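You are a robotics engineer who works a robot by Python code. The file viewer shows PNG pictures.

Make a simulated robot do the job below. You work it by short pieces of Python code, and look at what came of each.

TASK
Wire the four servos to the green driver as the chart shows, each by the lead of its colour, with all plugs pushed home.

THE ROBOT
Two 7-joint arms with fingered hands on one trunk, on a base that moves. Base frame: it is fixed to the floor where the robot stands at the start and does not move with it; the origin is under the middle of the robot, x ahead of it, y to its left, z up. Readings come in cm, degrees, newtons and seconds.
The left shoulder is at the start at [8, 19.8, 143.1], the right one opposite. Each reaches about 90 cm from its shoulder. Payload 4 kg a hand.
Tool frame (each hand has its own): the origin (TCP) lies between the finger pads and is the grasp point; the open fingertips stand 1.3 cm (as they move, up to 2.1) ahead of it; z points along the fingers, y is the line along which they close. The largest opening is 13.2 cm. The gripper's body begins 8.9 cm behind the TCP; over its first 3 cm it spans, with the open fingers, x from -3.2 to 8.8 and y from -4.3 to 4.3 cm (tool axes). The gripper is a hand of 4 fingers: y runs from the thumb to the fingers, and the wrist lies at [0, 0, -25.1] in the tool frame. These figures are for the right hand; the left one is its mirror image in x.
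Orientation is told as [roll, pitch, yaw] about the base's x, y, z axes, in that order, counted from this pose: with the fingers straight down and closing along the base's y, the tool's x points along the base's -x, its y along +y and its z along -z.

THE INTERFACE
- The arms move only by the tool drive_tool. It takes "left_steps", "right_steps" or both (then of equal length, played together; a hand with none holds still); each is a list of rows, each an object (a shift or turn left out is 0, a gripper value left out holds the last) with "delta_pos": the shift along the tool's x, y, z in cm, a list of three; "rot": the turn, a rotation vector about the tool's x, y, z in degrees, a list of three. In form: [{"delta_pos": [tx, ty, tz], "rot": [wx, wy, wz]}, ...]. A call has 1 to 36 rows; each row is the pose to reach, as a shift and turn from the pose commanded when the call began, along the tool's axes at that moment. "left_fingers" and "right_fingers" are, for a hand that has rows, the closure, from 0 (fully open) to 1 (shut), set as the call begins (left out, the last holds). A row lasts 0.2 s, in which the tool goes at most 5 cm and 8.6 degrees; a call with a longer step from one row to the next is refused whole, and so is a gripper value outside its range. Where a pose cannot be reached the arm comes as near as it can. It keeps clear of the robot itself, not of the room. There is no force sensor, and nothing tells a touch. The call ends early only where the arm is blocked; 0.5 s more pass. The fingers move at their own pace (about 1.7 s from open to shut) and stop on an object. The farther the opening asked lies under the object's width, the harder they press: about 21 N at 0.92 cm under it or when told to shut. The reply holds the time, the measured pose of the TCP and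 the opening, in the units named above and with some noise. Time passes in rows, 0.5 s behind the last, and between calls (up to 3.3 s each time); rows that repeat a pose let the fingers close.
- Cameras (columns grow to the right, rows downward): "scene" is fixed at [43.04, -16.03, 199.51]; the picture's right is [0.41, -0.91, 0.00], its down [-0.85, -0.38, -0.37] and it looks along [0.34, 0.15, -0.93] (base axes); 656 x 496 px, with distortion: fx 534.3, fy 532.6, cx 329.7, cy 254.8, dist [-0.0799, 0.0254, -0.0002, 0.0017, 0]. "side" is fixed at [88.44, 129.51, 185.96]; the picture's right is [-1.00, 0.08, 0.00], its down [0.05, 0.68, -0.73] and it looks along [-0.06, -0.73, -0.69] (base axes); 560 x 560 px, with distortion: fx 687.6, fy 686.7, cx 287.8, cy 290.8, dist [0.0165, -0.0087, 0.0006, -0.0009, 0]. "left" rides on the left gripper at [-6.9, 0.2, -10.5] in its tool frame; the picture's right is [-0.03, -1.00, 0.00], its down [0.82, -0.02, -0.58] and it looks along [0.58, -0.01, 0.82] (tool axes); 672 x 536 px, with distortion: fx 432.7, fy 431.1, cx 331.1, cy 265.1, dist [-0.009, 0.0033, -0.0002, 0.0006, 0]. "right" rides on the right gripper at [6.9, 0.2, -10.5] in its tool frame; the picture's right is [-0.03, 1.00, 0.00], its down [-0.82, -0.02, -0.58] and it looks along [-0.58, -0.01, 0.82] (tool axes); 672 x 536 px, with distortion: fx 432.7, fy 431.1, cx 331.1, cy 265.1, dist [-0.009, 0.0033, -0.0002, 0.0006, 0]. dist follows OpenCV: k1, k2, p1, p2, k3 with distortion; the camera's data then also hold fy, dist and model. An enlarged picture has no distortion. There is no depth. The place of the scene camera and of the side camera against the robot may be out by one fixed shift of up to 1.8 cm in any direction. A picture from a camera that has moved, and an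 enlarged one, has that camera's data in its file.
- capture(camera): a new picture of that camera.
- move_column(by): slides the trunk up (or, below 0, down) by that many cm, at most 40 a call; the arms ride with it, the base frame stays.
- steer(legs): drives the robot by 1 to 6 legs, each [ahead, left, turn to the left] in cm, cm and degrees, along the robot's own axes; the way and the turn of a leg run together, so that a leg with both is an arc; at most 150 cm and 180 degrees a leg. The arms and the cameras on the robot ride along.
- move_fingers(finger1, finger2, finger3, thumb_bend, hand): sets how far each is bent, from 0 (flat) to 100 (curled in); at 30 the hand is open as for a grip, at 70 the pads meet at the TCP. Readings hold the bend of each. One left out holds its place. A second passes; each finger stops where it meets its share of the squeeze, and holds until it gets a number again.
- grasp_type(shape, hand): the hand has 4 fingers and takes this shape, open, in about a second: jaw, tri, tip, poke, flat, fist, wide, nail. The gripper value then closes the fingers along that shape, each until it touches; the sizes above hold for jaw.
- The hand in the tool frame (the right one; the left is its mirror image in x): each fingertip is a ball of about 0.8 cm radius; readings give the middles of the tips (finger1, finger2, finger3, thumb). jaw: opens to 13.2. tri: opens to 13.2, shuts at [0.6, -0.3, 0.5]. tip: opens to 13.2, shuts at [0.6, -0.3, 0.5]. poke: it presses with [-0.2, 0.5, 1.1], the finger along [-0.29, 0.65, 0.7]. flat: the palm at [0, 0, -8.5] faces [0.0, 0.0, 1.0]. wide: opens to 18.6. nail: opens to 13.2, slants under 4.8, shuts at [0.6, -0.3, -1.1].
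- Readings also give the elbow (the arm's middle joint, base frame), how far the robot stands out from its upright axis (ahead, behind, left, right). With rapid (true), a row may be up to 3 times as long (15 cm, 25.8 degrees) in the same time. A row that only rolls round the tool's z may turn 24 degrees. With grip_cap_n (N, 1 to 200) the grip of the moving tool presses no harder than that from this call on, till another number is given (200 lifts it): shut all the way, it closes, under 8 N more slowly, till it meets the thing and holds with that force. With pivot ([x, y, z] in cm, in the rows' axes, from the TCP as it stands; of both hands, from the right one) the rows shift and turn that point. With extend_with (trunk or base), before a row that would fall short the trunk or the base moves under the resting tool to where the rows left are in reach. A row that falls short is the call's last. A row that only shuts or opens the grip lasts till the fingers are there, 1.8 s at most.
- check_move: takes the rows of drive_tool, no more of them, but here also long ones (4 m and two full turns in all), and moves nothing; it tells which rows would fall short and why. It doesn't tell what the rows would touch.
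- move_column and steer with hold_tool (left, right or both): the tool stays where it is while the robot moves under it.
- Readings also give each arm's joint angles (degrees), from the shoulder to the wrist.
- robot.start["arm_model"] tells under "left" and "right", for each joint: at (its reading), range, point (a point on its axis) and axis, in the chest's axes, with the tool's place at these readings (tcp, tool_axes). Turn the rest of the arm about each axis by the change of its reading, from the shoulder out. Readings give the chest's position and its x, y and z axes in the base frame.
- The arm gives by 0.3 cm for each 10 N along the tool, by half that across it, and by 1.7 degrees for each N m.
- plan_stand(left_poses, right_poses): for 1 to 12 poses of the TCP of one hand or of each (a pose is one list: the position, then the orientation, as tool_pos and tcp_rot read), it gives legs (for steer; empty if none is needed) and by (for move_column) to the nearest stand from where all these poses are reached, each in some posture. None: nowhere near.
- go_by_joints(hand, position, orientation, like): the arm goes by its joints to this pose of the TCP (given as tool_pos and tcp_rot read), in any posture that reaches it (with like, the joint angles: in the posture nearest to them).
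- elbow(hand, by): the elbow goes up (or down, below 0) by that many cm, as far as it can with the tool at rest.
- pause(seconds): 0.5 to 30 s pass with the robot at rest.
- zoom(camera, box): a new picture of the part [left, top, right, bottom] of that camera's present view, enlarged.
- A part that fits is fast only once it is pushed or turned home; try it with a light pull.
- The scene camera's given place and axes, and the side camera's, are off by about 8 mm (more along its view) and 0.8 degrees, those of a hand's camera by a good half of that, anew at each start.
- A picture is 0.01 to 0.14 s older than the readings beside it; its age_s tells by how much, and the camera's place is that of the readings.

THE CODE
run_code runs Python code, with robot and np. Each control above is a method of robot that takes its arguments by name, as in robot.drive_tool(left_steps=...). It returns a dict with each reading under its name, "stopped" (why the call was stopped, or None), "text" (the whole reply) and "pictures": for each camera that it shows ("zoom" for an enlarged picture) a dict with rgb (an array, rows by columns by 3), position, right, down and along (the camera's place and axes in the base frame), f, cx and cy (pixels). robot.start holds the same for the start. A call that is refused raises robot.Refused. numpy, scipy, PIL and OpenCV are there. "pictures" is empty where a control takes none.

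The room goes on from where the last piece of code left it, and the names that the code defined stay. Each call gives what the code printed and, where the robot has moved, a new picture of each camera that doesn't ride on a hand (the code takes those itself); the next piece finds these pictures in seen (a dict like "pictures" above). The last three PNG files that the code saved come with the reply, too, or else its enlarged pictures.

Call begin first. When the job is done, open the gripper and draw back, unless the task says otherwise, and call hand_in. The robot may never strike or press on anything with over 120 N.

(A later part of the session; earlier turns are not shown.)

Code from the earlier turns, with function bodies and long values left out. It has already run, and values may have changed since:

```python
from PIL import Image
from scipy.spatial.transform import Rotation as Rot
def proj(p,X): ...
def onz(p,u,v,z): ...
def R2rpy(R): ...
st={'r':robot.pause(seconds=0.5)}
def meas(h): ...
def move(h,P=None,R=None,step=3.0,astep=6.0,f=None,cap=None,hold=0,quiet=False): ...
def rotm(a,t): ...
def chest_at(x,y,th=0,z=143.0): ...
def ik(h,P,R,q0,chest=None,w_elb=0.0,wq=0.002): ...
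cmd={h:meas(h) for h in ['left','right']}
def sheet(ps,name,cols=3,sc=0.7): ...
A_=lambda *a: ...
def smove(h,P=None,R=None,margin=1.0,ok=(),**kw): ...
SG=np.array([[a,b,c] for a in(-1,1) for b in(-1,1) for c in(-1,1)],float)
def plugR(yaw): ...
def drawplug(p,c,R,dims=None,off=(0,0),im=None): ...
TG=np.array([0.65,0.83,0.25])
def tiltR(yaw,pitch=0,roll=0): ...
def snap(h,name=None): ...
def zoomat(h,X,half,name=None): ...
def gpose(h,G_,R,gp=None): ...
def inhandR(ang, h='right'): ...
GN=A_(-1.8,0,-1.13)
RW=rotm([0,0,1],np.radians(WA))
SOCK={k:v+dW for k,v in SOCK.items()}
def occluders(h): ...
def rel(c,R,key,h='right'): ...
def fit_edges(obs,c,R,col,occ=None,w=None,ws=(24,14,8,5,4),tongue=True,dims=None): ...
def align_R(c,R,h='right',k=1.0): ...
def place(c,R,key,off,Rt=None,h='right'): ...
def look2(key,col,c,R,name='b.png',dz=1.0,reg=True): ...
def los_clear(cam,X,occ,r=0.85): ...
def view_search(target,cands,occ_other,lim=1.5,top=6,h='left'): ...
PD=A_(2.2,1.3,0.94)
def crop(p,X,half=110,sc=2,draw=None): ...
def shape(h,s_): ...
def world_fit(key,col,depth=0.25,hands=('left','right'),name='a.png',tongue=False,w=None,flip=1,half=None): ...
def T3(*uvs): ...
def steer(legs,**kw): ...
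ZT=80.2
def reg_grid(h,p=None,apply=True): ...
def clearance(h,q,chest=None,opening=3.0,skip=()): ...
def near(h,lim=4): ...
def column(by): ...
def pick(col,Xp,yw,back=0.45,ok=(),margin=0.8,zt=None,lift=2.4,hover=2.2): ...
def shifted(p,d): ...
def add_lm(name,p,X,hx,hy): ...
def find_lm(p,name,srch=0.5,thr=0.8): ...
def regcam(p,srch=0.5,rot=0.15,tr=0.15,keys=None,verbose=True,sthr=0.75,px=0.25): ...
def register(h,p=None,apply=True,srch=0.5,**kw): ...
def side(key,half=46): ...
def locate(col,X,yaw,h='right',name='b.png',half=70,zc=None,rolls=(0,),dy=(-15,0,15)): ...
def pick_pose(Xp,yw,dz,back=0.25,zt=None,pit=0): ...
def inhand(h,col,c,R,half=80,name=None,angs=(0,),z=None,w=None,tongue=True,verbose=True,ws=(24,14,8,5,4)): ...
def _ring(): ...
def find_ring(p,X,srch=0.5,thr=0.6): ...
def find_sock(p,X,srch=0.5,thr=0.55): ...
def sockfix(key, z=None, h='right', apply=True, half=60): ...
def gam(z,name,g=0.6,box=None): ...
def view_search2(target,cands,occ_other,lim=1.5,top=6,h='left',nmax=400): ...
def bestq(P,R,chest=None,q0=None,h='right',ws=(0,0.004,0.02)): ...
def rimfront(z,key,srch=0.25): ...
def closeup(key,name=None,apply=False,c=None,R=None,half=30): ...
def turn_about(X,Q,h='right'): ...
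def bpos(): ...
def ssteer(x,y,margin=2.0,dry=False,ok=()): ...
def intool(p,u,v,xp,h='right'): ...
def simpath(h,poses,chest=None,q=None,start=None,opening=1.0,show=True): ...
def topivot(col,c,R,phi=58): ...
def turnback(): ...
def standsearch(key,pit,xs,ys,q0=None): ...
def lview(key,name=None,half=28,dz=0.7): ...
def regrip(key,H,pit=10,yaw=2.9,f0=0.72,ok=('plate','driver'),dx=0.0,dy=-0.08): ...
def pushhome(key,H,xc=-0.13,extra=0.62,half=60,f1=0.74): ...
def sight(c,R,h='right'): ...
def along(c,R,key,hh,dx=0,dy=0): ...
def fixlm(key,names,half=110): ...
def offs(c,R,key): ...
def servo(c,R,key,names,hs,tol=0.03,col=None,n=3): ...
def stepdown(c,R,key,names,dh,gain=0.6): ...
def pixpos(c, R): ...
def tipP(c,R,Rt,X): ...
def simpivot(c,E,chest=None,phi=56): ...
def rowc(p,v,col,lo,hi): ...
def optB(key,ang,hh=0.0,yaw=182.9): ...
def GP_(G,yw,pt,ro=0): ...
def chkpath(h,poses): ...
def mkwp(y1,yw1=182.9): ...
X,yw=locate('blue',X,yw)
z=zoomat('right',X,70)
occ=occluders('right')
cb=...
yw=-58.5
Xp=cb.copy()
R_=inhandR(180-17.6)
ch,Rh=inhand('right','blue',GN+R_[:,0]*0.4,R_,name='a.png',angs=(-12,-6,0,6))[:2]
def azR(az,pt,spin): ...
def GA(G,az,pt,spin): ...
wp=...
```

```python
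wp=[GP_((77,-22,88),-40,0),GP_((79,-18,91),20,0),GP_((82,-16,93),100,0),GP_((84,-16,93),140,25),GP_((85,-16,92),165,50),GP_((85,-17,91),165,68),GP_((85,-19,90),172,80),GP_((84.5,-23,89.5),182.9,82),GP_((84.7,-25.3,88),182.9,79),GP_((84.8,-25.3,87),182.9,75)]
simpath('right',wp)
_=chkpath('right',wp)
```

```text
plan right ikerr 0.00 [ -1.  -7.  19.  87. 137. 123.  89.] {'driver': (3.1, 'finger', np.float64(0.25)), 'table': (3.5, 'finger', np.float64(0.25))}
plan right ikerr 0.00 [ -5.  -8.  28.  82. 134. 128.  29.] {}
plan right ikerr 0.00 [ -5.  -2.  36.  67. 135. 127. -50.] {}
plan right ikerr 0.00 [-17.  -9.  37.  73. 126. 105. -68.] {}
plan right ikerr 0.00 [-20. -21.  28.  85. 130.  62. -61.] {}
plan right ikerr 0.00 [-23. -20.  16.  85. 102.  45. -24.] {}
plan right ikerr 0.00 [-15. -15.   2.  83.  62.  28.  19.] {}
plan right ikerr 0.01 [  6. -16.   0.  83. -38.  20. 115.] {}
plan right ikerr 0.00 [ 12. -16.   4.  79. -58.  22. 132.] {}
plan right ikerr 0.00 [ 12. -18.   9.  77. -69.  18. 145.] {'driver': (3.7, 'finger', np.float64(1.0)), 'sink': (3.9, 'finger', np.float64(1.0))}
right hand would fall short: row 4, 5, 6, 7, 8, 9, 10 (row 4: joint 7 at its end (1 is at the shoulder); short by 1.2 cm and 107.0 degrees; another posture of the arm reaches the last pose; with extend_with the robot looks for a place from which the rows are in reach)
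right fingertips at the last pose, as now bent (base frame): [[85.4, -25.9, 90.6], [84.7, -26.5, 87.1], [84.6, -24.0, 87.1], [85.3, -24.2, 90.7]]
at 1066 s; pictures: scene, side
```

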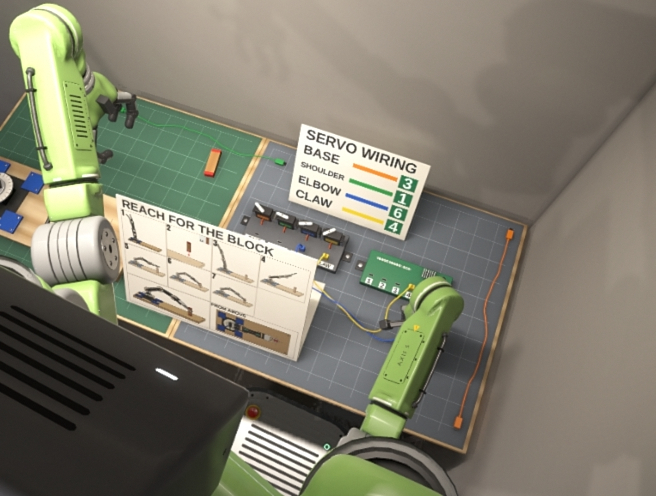

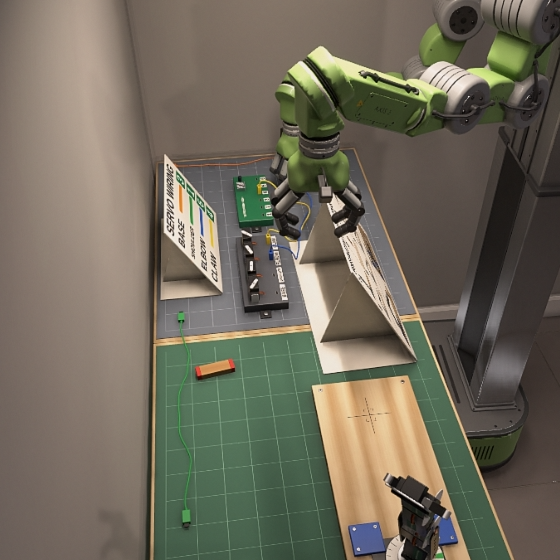

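```python
for P,Rt in wp[:3]: smove('right',P,Rt,step=2,astep=5,quiet=True)
move('right',hold=2)
snap('right','a.png')
for bx,by in [(31.8,-2.5),(29,-6),(27,-8),(30,-8)]:
    chs=chest_at(bx+.3,by,0,143.1)
    q,e=ik('right',*wp[-1],[12,-18,9,77,-40,18,115],chs);c=clearance('right',q,chs,1.3)
    print(bx,by,q.round(0),round(e,3),{k:round(v[0],1) for k,v in c.items() if v[0]<8})
ch,Rh=inhand('right','blue',ch,Rh,name='b.png',angs=(-6,0,6))[:2]
```

```text
right [ 82.09 -17.85  92.01] [0.1, 0.2, 99.6] err [-0.22 -0.08  0.14] 0.46 open 0.85 q [-5.7, -2.5, 36.5, 68.1, 134.2, 127.7, -49.7]
31.8 -2.5 [ 11. -24.  22.  67. -61.  18. 137.] 0.004 {'driver': 3.7, 'sink': 3.9, 'table': 5.9}
29 -6 [  2. -14.   8.  73. -34.  10. 118.] 0.001 {'driver': 3.7, 'sink': 3.9, 'table': 5.9}
27 -8 [ -3. -10.   8.  70.  -4.   8.  90.] 0.012 {'driver': 3.7, 'sink': 3.9, 'table': 5.9}
30 -8 [ -3. -16.  10.  73.  -1.   9.  87.] 0.013 {'driver': 3.7, 'sink': 3.9, 'table': 5.9}
score 0.91 rel grip [ 0.56 -0.03 -0.02] centre [-2.36 -0.02 -0.98] ang 14.9 side 0.4 twist -1.8 tip [-4.05 -0.   -0.53]
at 1075 s; pictures: scene, side, a.png, b.png
```

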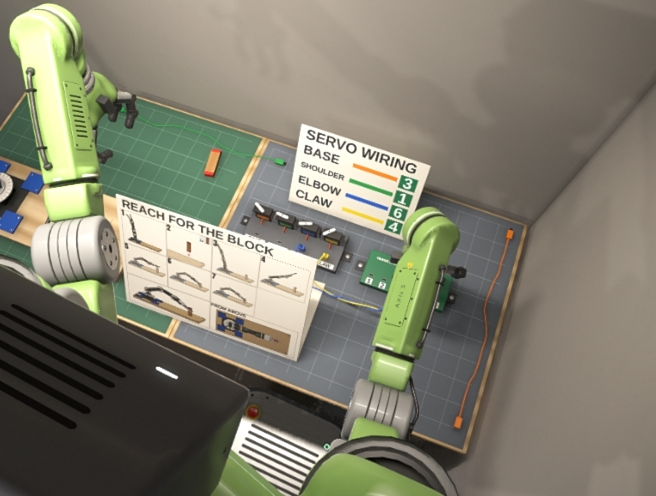

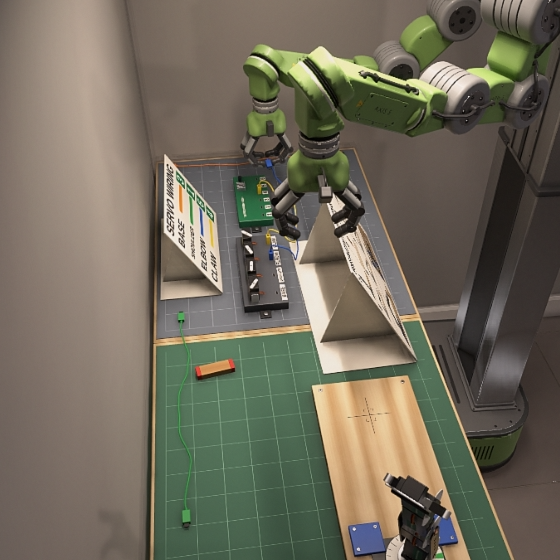

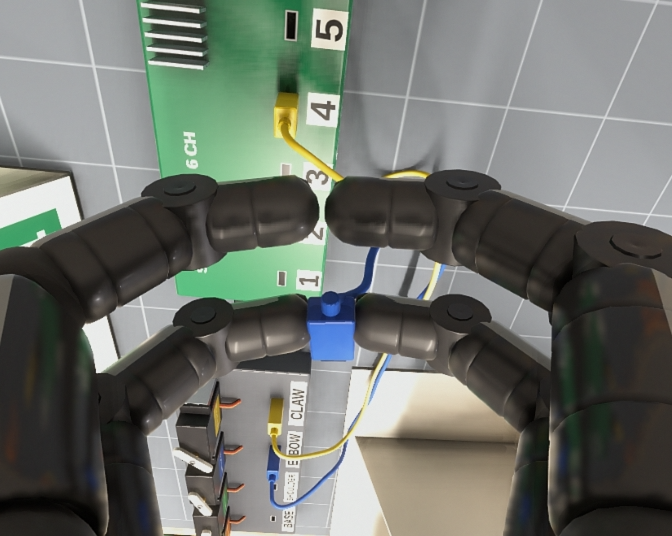

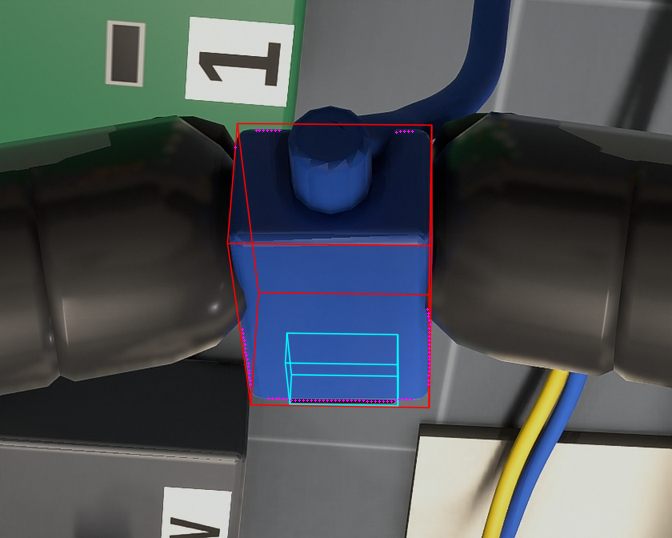

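```python
r=chkpath('right',wp[3:])
if 'every row' in r['text']:
    for P,Rt in wp[3:8]: smove('right',P,Rt,step=1.5,astep=4)
    move('right',hold=2,quiet=True)
    p=snap('right','a.png');print(register('right',p,srch=0.7))
    ch,Rh=inhand('right','blue',ch,Rh,name='b.png',angs=(-6,0,6))[:2]
```

```text
every row is in reach
right fingertips at the last pose, as now bent (base frame): [[85.4, -25.9, 90.6], [84.7, -26.6, 87.1], [84.6, -24.1, 87.1], [85.3, -24.2, 90.7]]
right [ 85.32 -17.4   92.77] [-0.1, 25.1, 139.9] err [-0.3  -0.04  0.03] 0.15 open 0.85 q [-17.1, -9.4, 36.6, 74.2, 125.8, 105.4, -67.9]
right [ 86.74 -16.51  92.89] [0.1, 50.0, 165.0] err [-0.21  0.01  0.24] 0.1 open 0.85 q [-20.2, -21.4, 27.9, 86.3, 129.8, 62.6, -61.2]
right [ 86.55 -17.44  92.38] [0.5, 68.0, 165.5] err [-0.11  0.01  0.13] 0.19 open 0.85 q [-23.7, -19.8, 15.5, 85.0, 101.4, 45.6, -24.5]
right [ 86.22 -19.35  91.69] [-0.6, 80.0, 171.6] err [-0.19 -0.15  0.11] 0.22 open 0.84 q [-15.7, -15.6, 1.8, 84.1, 63.0, 28.7, 18.6]
right [ 85.68 -22.88  91.29] [1.9, 82.0, -175.5] err [-0.19  0.05  0.16] 0.39 open 0.64 q [6.0, -13.1, -6.3, 87.3, -36.6, 19.1, 114.5]
reg [5, 6, 'L4', 'L5', 'L6'] shift [ 0.08 -0.03  0.18  0.   -0.01 -0.12] res 1.3
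[ 0.08 -0.03  0.18  0.   -0.01 -0.12]
score 0.92 rel grip [0.34 0.03 0.08] centre [-2.15  0.08 -1.  ] ang 12.9 side -0.7 twist 0.3 tip [-3.86  0.06 -0.61]
at 1085 s; pictures: scene, side, a.png, b.png
```

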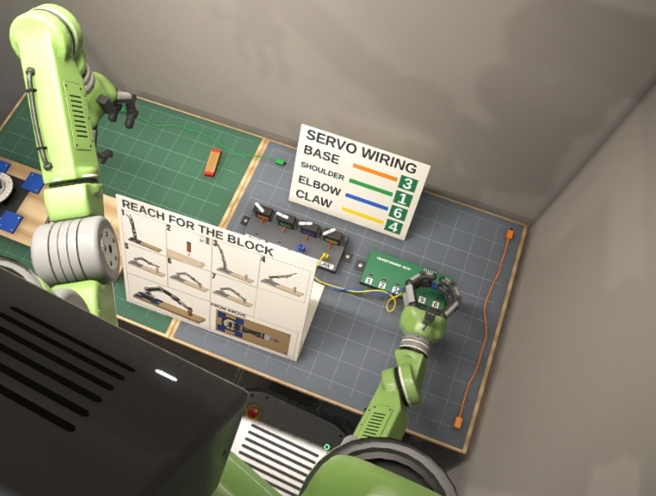

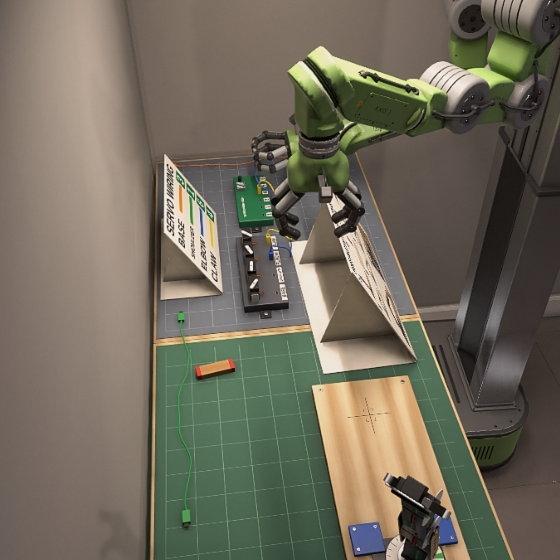

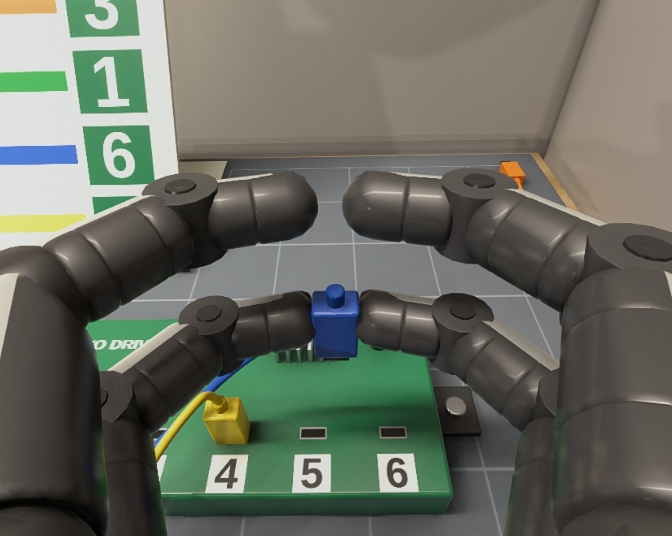

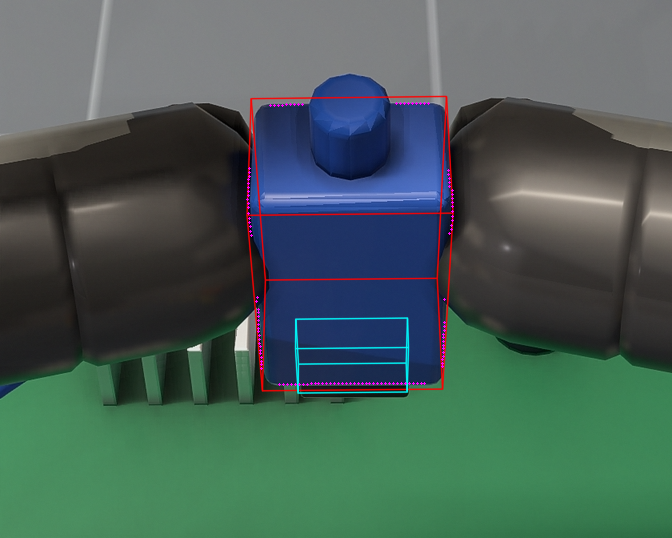

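```python
Rt=align_R(ch,Rh);print(R2rpy(Rt))
smove('right',*place(ch,Rh,6,(-0.6,0,2.5),Rt),step=1,astep=3,quiet=True)
smove('right',*along(ch,Rh,6,0.9),step=0.5,hold=3,ok=('driver','sink'))
p=snap('right','a.png');print(register('right',p,srch=0.5))
ch,Rh=inhand('right','blue',ch,Rh,name='b.png')[:2]
rel(ch,Rh,6);print(offs(ch,Rh,6),sight(ch,Rh))
z=zoomat('right',SOCK[6],45);gam(z,'c.png',0.5);
```

```text
[   2.92   77.04 -174.6 ]
right [ 85.64 -25.09  86.97] [2.7, 77.2, -174.6] err [-0.15  0.04  0.06] 0.26 open 0.6 q [11.9, -10.1, -6.2, 79.9, -53.9, 22.3, 127.1]
   near {'driver': (2.3, 'finger')}
reg ['L5', 'L6'] shift [ 0.02 -0.02  0.01 -0.06 -0.    0.14] res 1.0
[ 0.02 -0.02  0.01 -0.06 -0.    0.14]
score 0.93 rel grip [0.34 0.07 0.03] centre [-2.17  0.03 -1.04] ang 13.0 side -0.1 twist -0.5 tip [-3.88  0.03 -0.64]
tip-socket [-0.536, 0.009, 0.897] lean x 0.1 y -0.6 yaw -0.7
(array([-0.02,  0.01,  0.  ]), np.float64(0.8965082795849213)) [ 0.57  0.   -1.  ]
at 1088 s; pictures: scene, side, a.png, b.png, c.png
```

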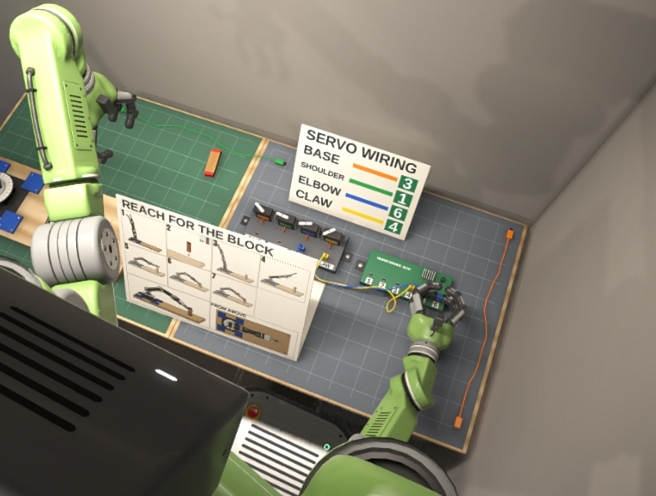

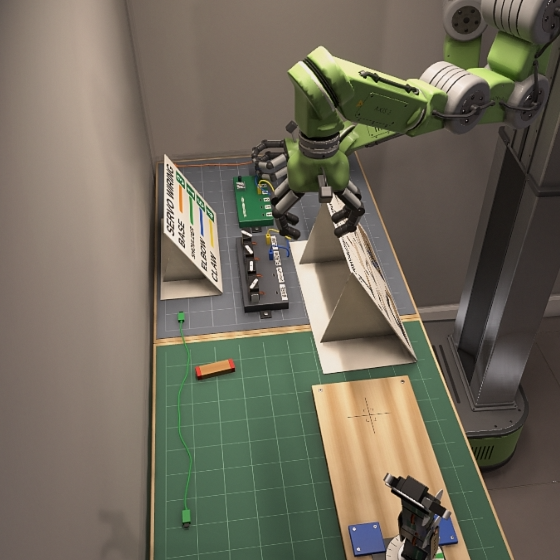

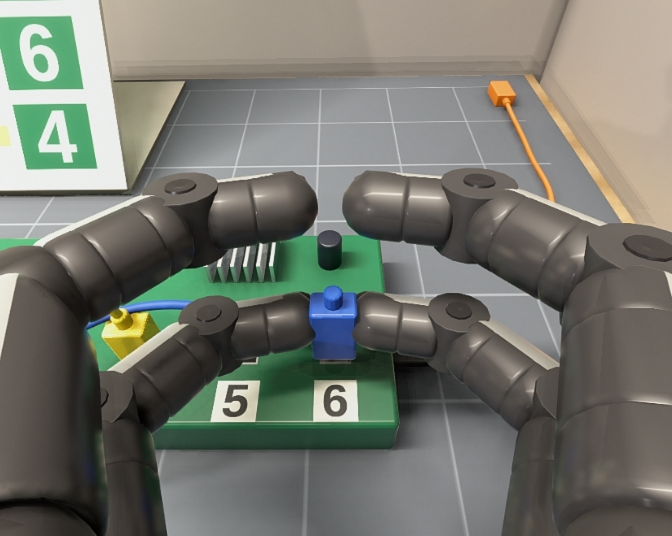

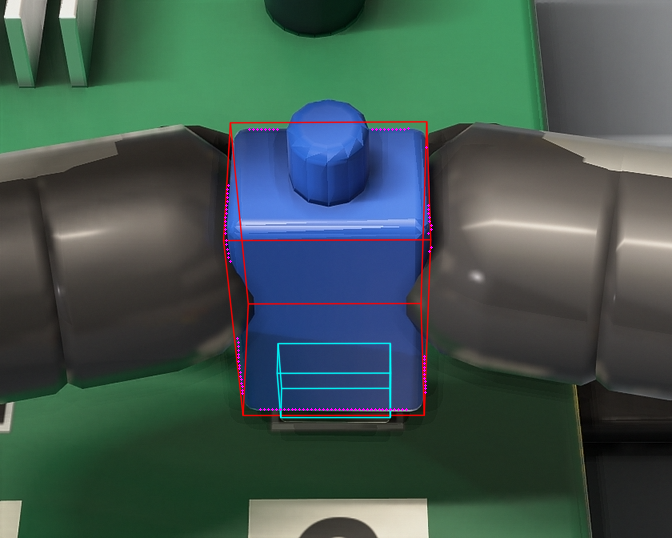

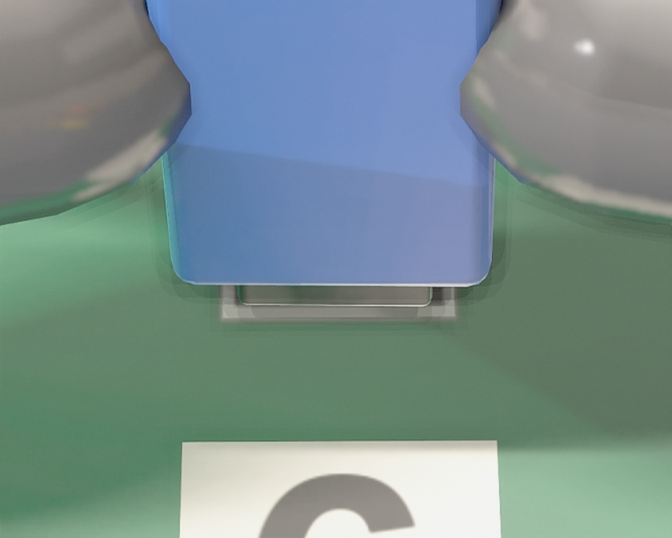

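```python
ims=[]
def cu6(key=6,half=30):
    z=zoomat('right',SOCK[key],half);return (255*(z['rgb']/255.)**0.5).astype(np.uint8)
for dh in (0.35,0.25,0.15,0.12):
    stepdown(ch,Rh,6,['L5','L6'],dh);ims.append(cu6())
sheet(ims,'a.png',2,1)
ch2,Rh2=inhand('right','blue',ch,Rh,name='b.png')[:2];rel(ch2,Rh2,6)
```

```text
h 0.55 off -0.067 0.064 meas err [-0.24 -0.07 -0.18]
h 0.30 off -0.001 -0.019 meas err [-0.22 -0.08  0.04]
h 0.15 off -0.007 0.048 meas err [-0.19 -0.04 -0.13]
h 0.03 off 0.043 -0.019 meas err [-0.22 -0.15 -0.03]
score 0.86 rel grip [0.26 0.05 0.1 ] centre [-2.07  0.08 -1.14] ang 14.8 side -0.1 twist 0.1 tip [-3.77  0.07 -0.69]
tip-socket [0.011, -0.058, 0.148] lean x 1.9 y -0.6 yaw -0.1
at 1093 s; pictures: scene, side, a.png, b.png
```

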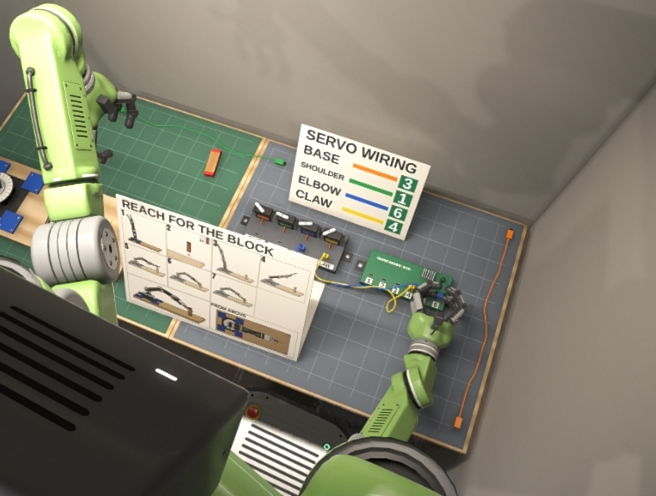

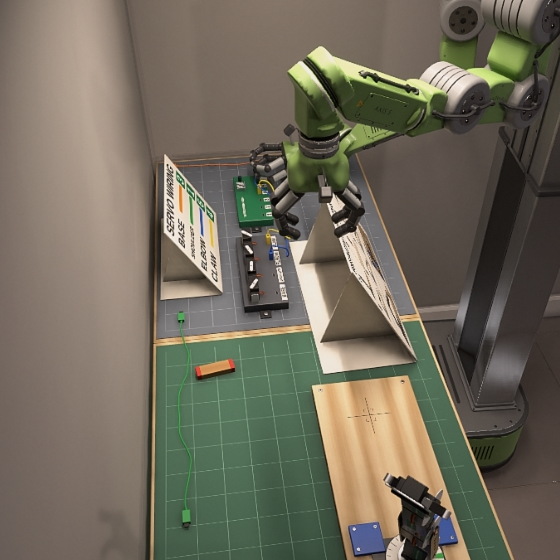

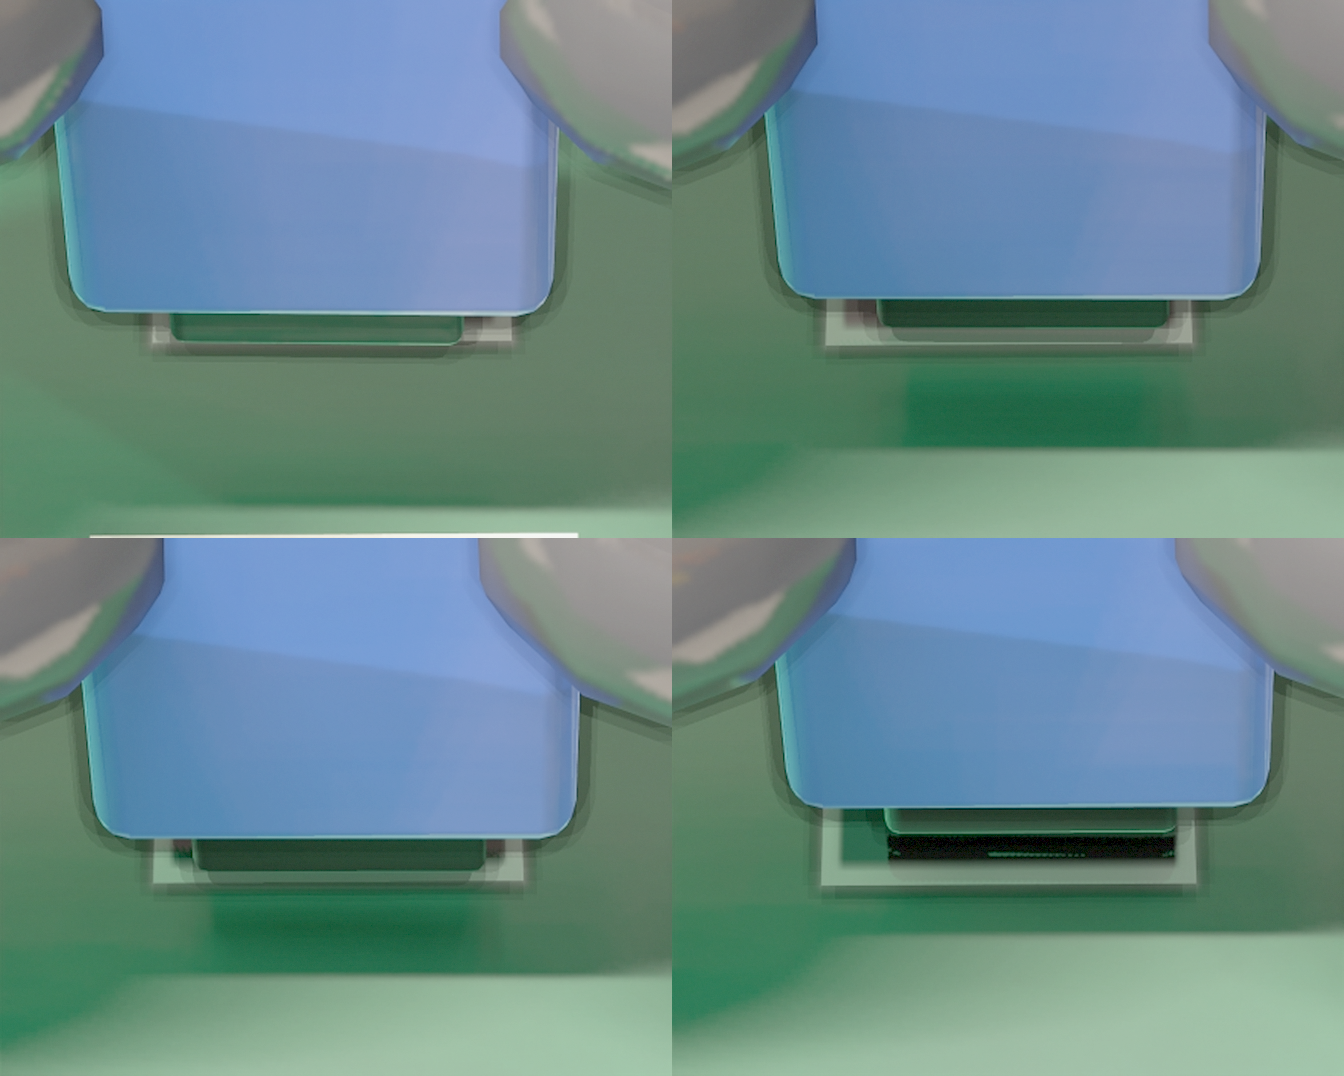

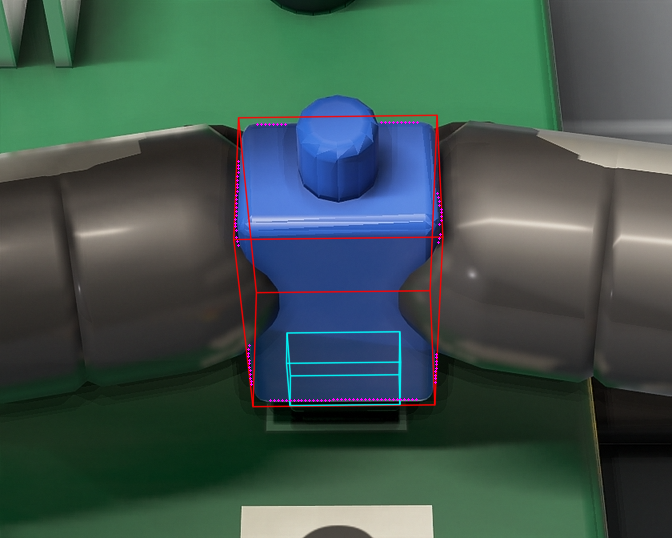

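```python
ch,Rh=ch2,Rh2
P0=cmd['right'][0].copy();ims=[]
move('right',P0+RW@A_(-0.03,0.05,0.1),step=0.1,hold=2,quiet=True);ims.append(cu6())
move('right',P0+RW@A_(-0.03,0.05,0.0),step=0.1,hold=2,quiet=True);ims.append(cu6())
sheet(ims,'a.png',2,1);print(st['r']['right_fingertips'])
```

```text
[[1.74, 0.94, -1.06], [-1.76, 1.13, -1.16], [-1.84, -1.08, -1.05], [1.89, -1.12, -1.12]]
at 1095 s; pictures: scene, side, a.png
```

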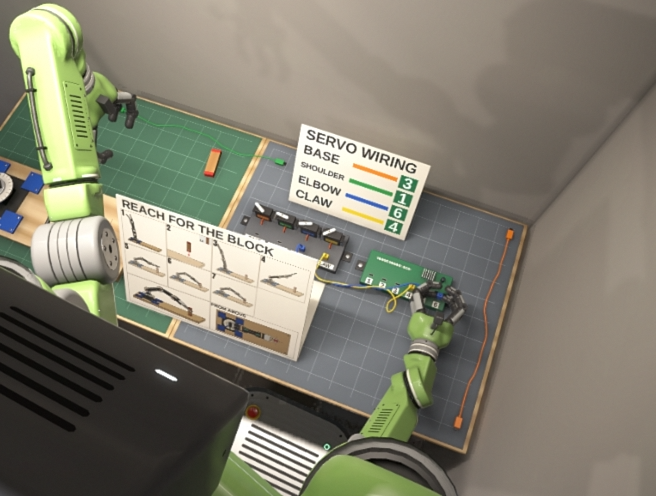

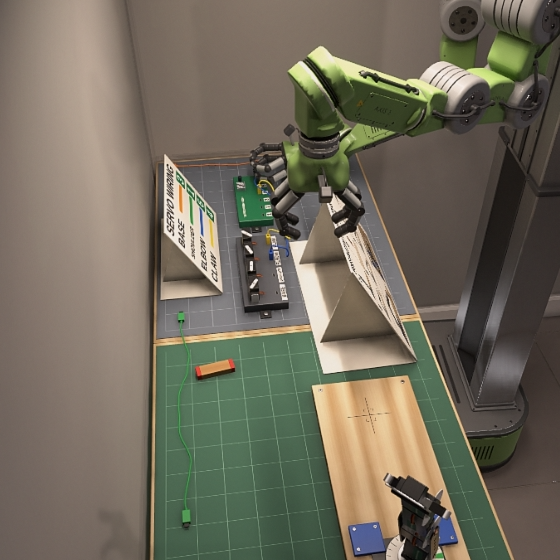

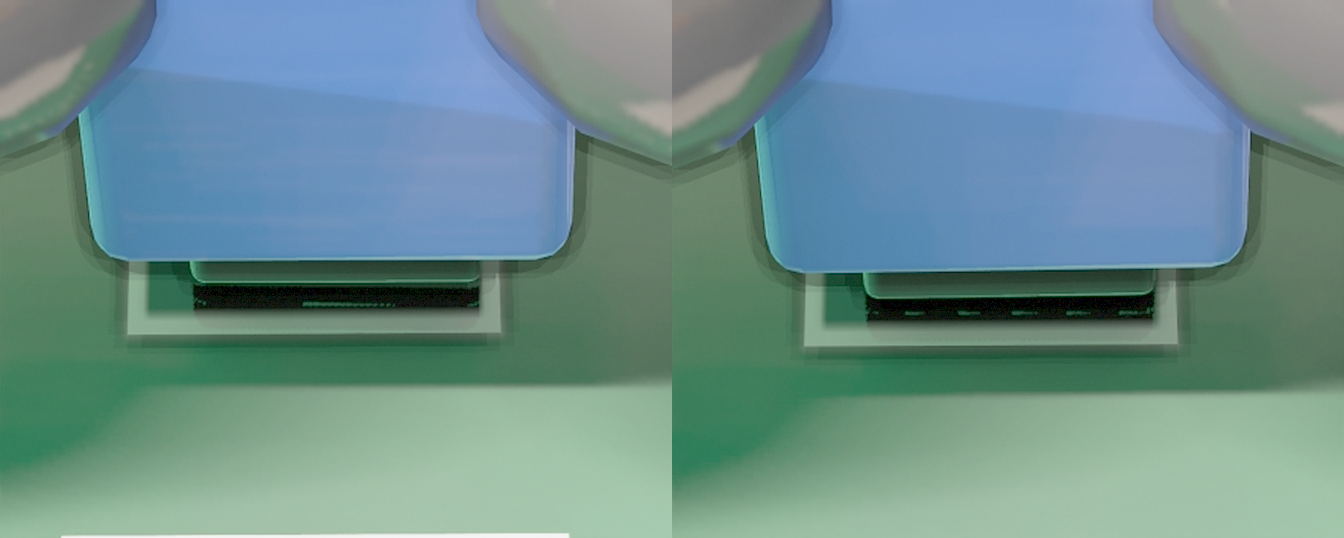

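```python
ims=[]
move('right',P0+RW@A_(-0.08,0.07,0.28),step=0.15,hold=1,quiet=True);ims.append(cu6())
move('right',P0+RW@A_(-0.06,0.07,0.1),step=0.1,hold=1,quiet=True);ims.append(cu6())
sheet(ims,'a.png',2,1);print(st['r']['right_fingertips'],meas('right')[0]-P0)
ch2,Rh2=inhand('right','blue',ch,Rh,name='b.png')[:2];rel(ch2,Rh2,6)
```

```text
[[1.74, 0.94, -1.06], [-1.87, 1.0, -1.28], [-1.85, -1.02, -1.11], [1.89, -1.12, -1.12]] [-0.31  0.    0.12]
score 0.98 rel grip [ 0.31  0.21 -0.08] centre [-2.14  0.2  -1.03] ang 15.5 side -0.1 twist 1.2 tip [-3.83  0.2  -0.56]
tip-socket [0.059, -0.115, 0.163] lean x 2.5 y -0.6 yaw 1.0
at 1098 s; pictures: scene, side, a.png, b.png
```

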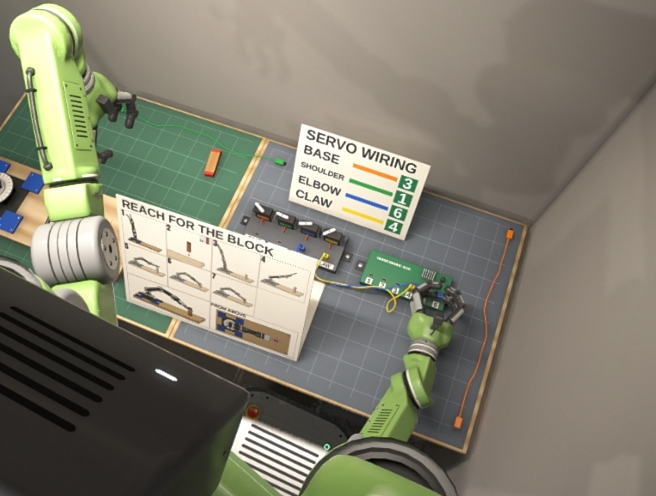

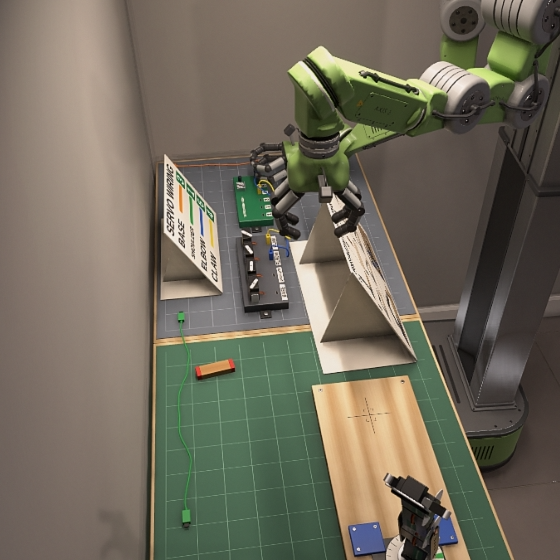

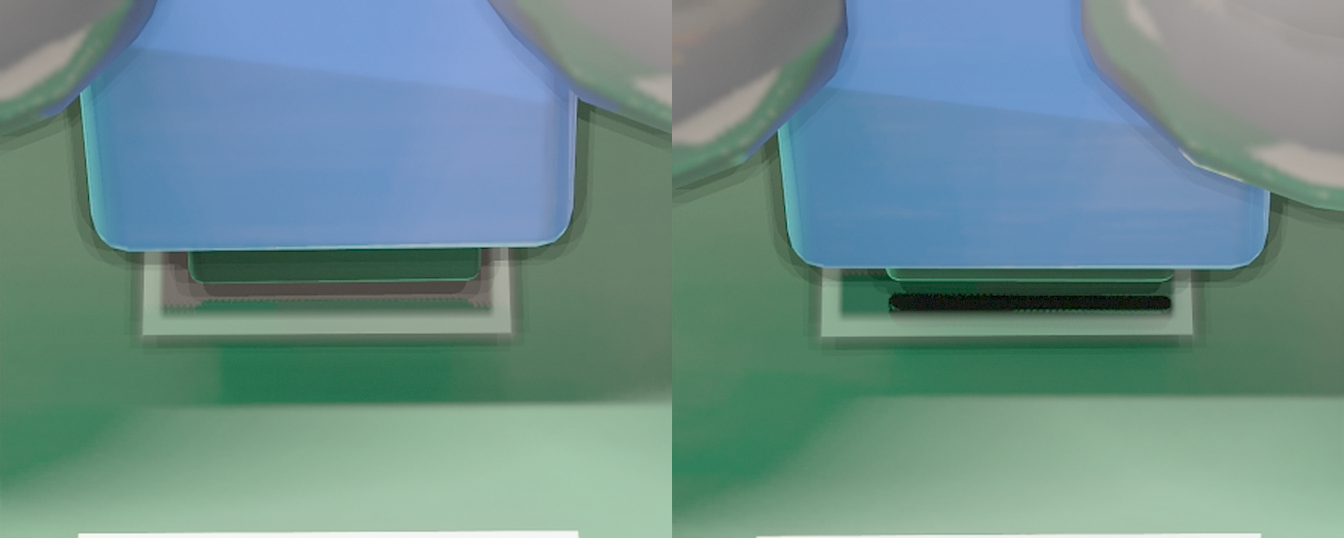

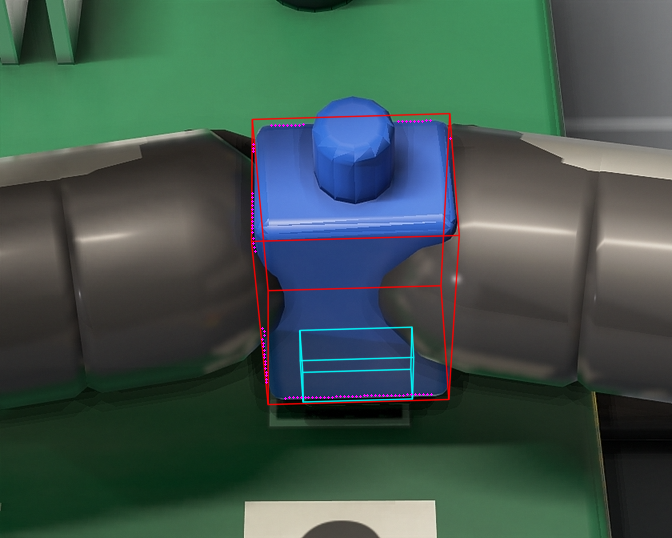

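```python
ims=[];ch,Rh=ch2,Rh2
move('right',P0+RW@A_(-0.11,0.14,0.16),step=0.15,hold=1,quiet=True);ims.append(cu6())
move('right',P0+RW@A_(-0.11,0.14,0.02),step=0.1,hold=1,quiet=True);ims.append(cu6())
sheet(ims,'a.png',2,1);print(st['r']['right_fingertips'],meas('right')[0]-P0)
ch2,Rh2=inhand('right','blue',ch,Rh,name='b.png')[:2];rel(ch2,Rh2,6)
```

```text
[[1.74, 0.94, -1.06], [-1.83, 1.18, -1.07], [-1.85, -1.02, -1.11], [1.89, -1.12, -1.12]] [-0.34  0.2  -0.07]
score 0.88 rel grip [ 0.33  0.16 -0.01] centre [-2.16  0.24 -0.99] ang 15.8 side 0.1 twist -0.1 tip [-3.84  0.25 -0.52]
tip-socket [0.049, -0.095, 0.057] lean x 2.9 y -0.9 yaw -0.3
at 1099 s; pictures: scene, side, a.png, b.png
```

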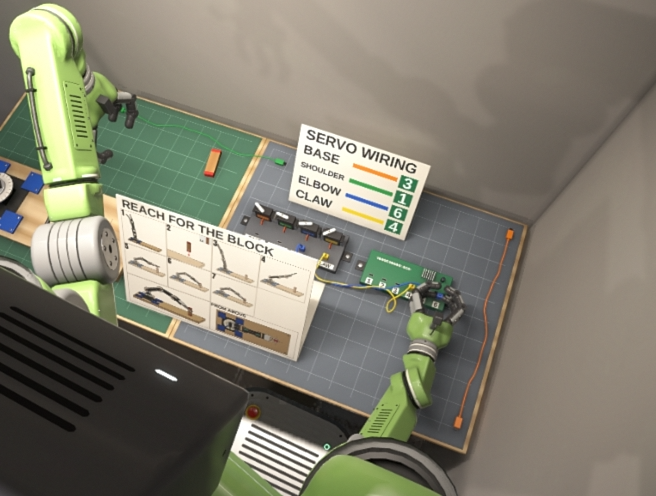

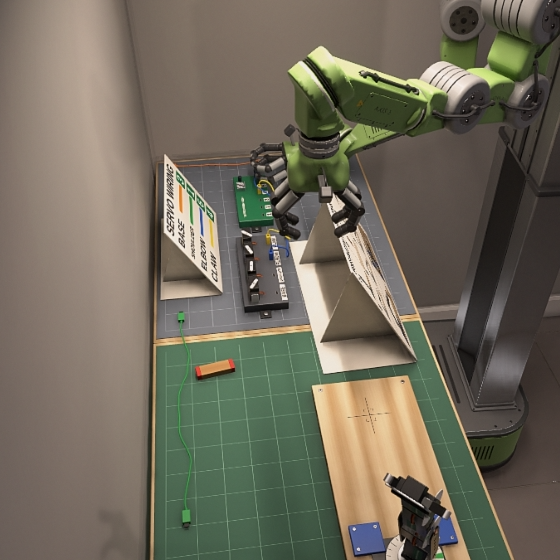

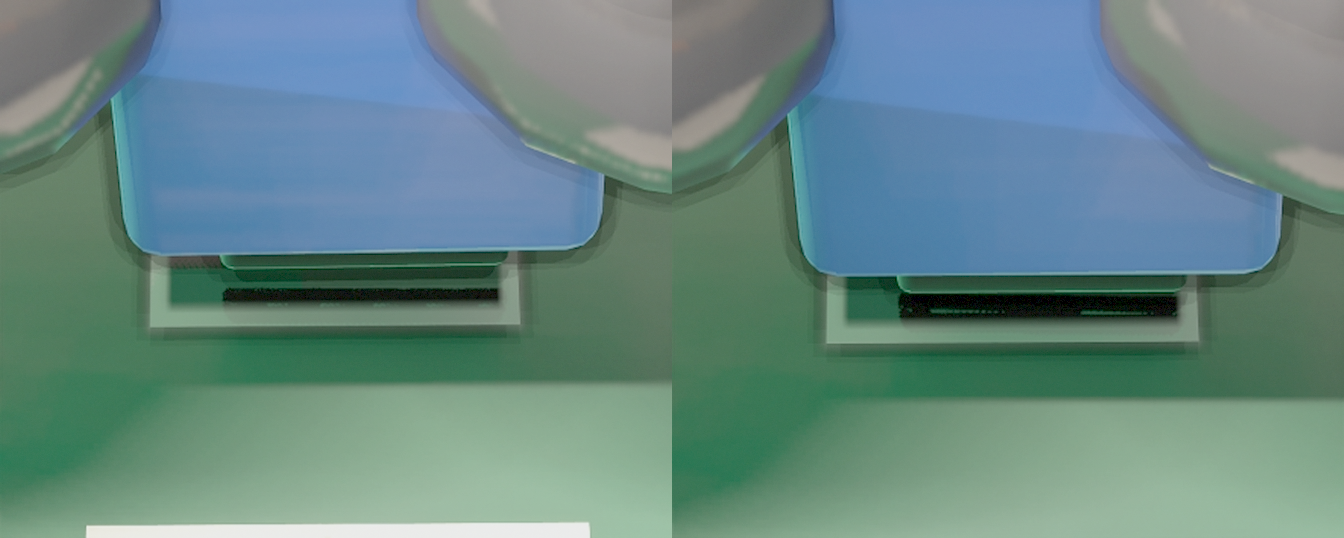

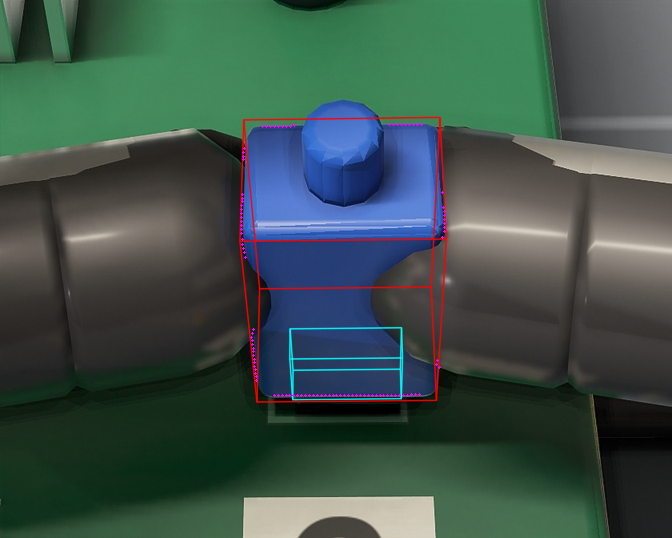

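```python
ims=[];ch,Rh=ch2,Rh2
move('right',P0+RW@A_(-0.17,0.14,0.3),step=0.15,hold=1,quiet=True);ims.append(cu6())
move('right',f=0.97,cap=12,hold=4,quiet=True);ims.append(cu6())
sheet(ims,'a.png',2,1);print(st['r']['right_fingertips'],meas('right')[0]-P0)
ch2,Rh2=inhand('right','blue',ch,Rh,name='b.png')[:2];rel(ch2,Rh2,6)
```

```text
[[1.74, 0.94, -1.06], [-1.8, 0.94, -0.96], [-1.82, -1.09, -1.04], [1.89, -1.06, -1.07]] [-0.31  0.15  0.36]
score 0.80 rel grip [0.36 0.27 0.01] centre [-2.16  0.19 -0.92] ang 14.9 side 0.3 twist -0.0 tip [-3.85  0.2  -0.47]
tip-socket [0.038, -0.05, 0.32] lean x 1.9 y -1.0 yaw -0.3
at 1101 s; pictures: scene, side, a.png, b.png
```

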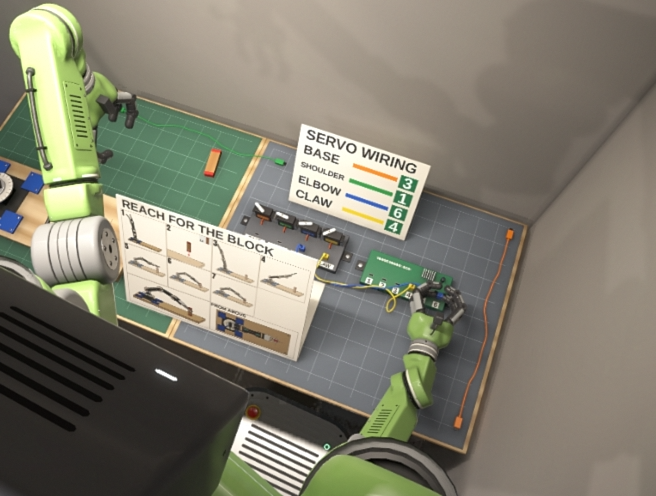

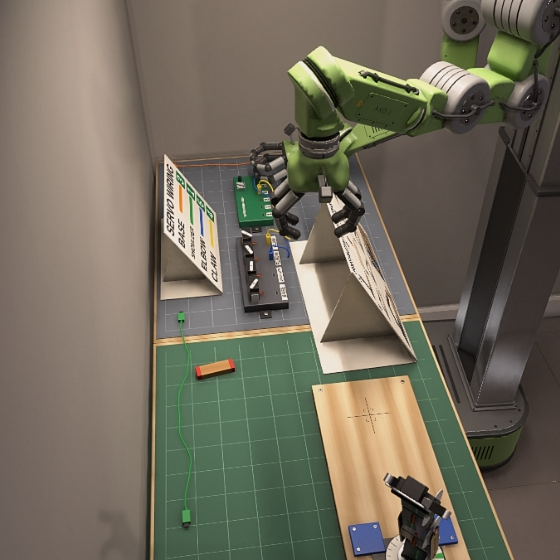

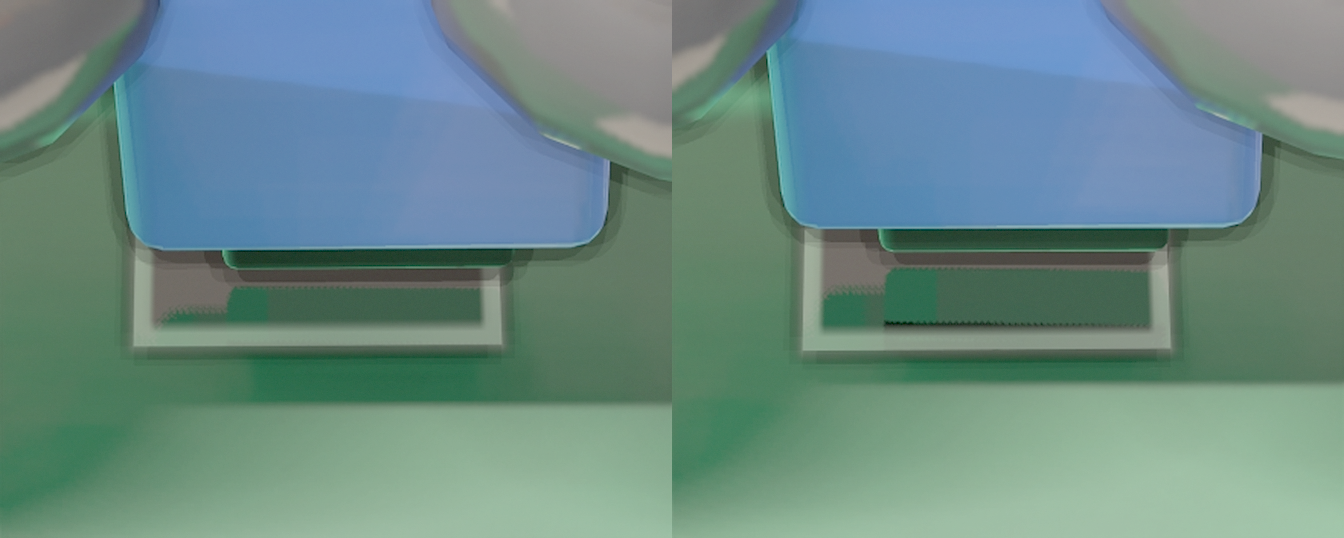

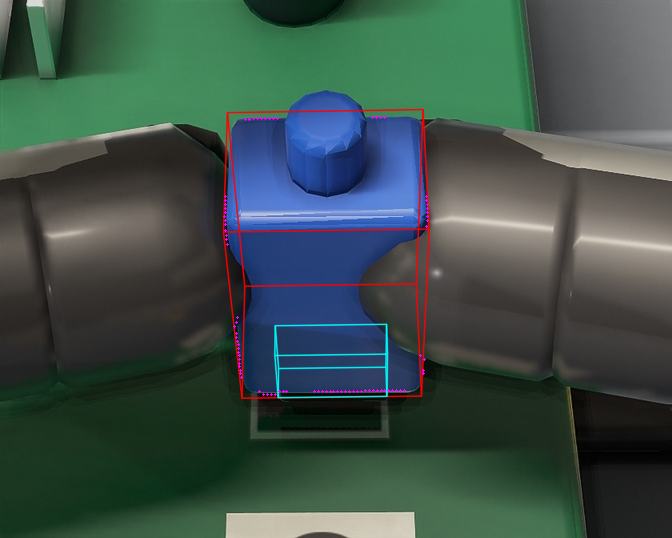

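```python
ims=[];ch,Rh=ch2,Rh2
for o in [(-0.21,0.22,0.2),(-0.21,0.22,0.08)]:
    move('right',P0+RW@A_(*o),step=0.1,hold=1,quiet=True);ims.append(cu6())
sheet(ims,'a.png',2,1);print(st['r']['right_fingertips'],meas('right')[0]-P0)
ch2,Rh2=inhand('right','blue',ch,Rh,name='b.png')[:2];rel(ch2,Rh2,6)
```

```text
[[1.74, 0.94, -1.06], [-1.75, 1.01, -1.02], [-1.76, -1.05, -1.11], [1.89, -1.06, -1.07]] [-0.43  0.21  0.02]
score 0.86 rel grip [0.41 0.19 0.03] centre [-2.15  0.17 -0.99] ang 16.7 side 0.5 twist -1.2 tip [-3.83  0.19 -0.48]
tip-socket [-0.015, 0.042, 0.121] lean x 3.7 y -1.3 yaw -1.5
at 1103 s; pictures: scene, side, a.png, b.png
```

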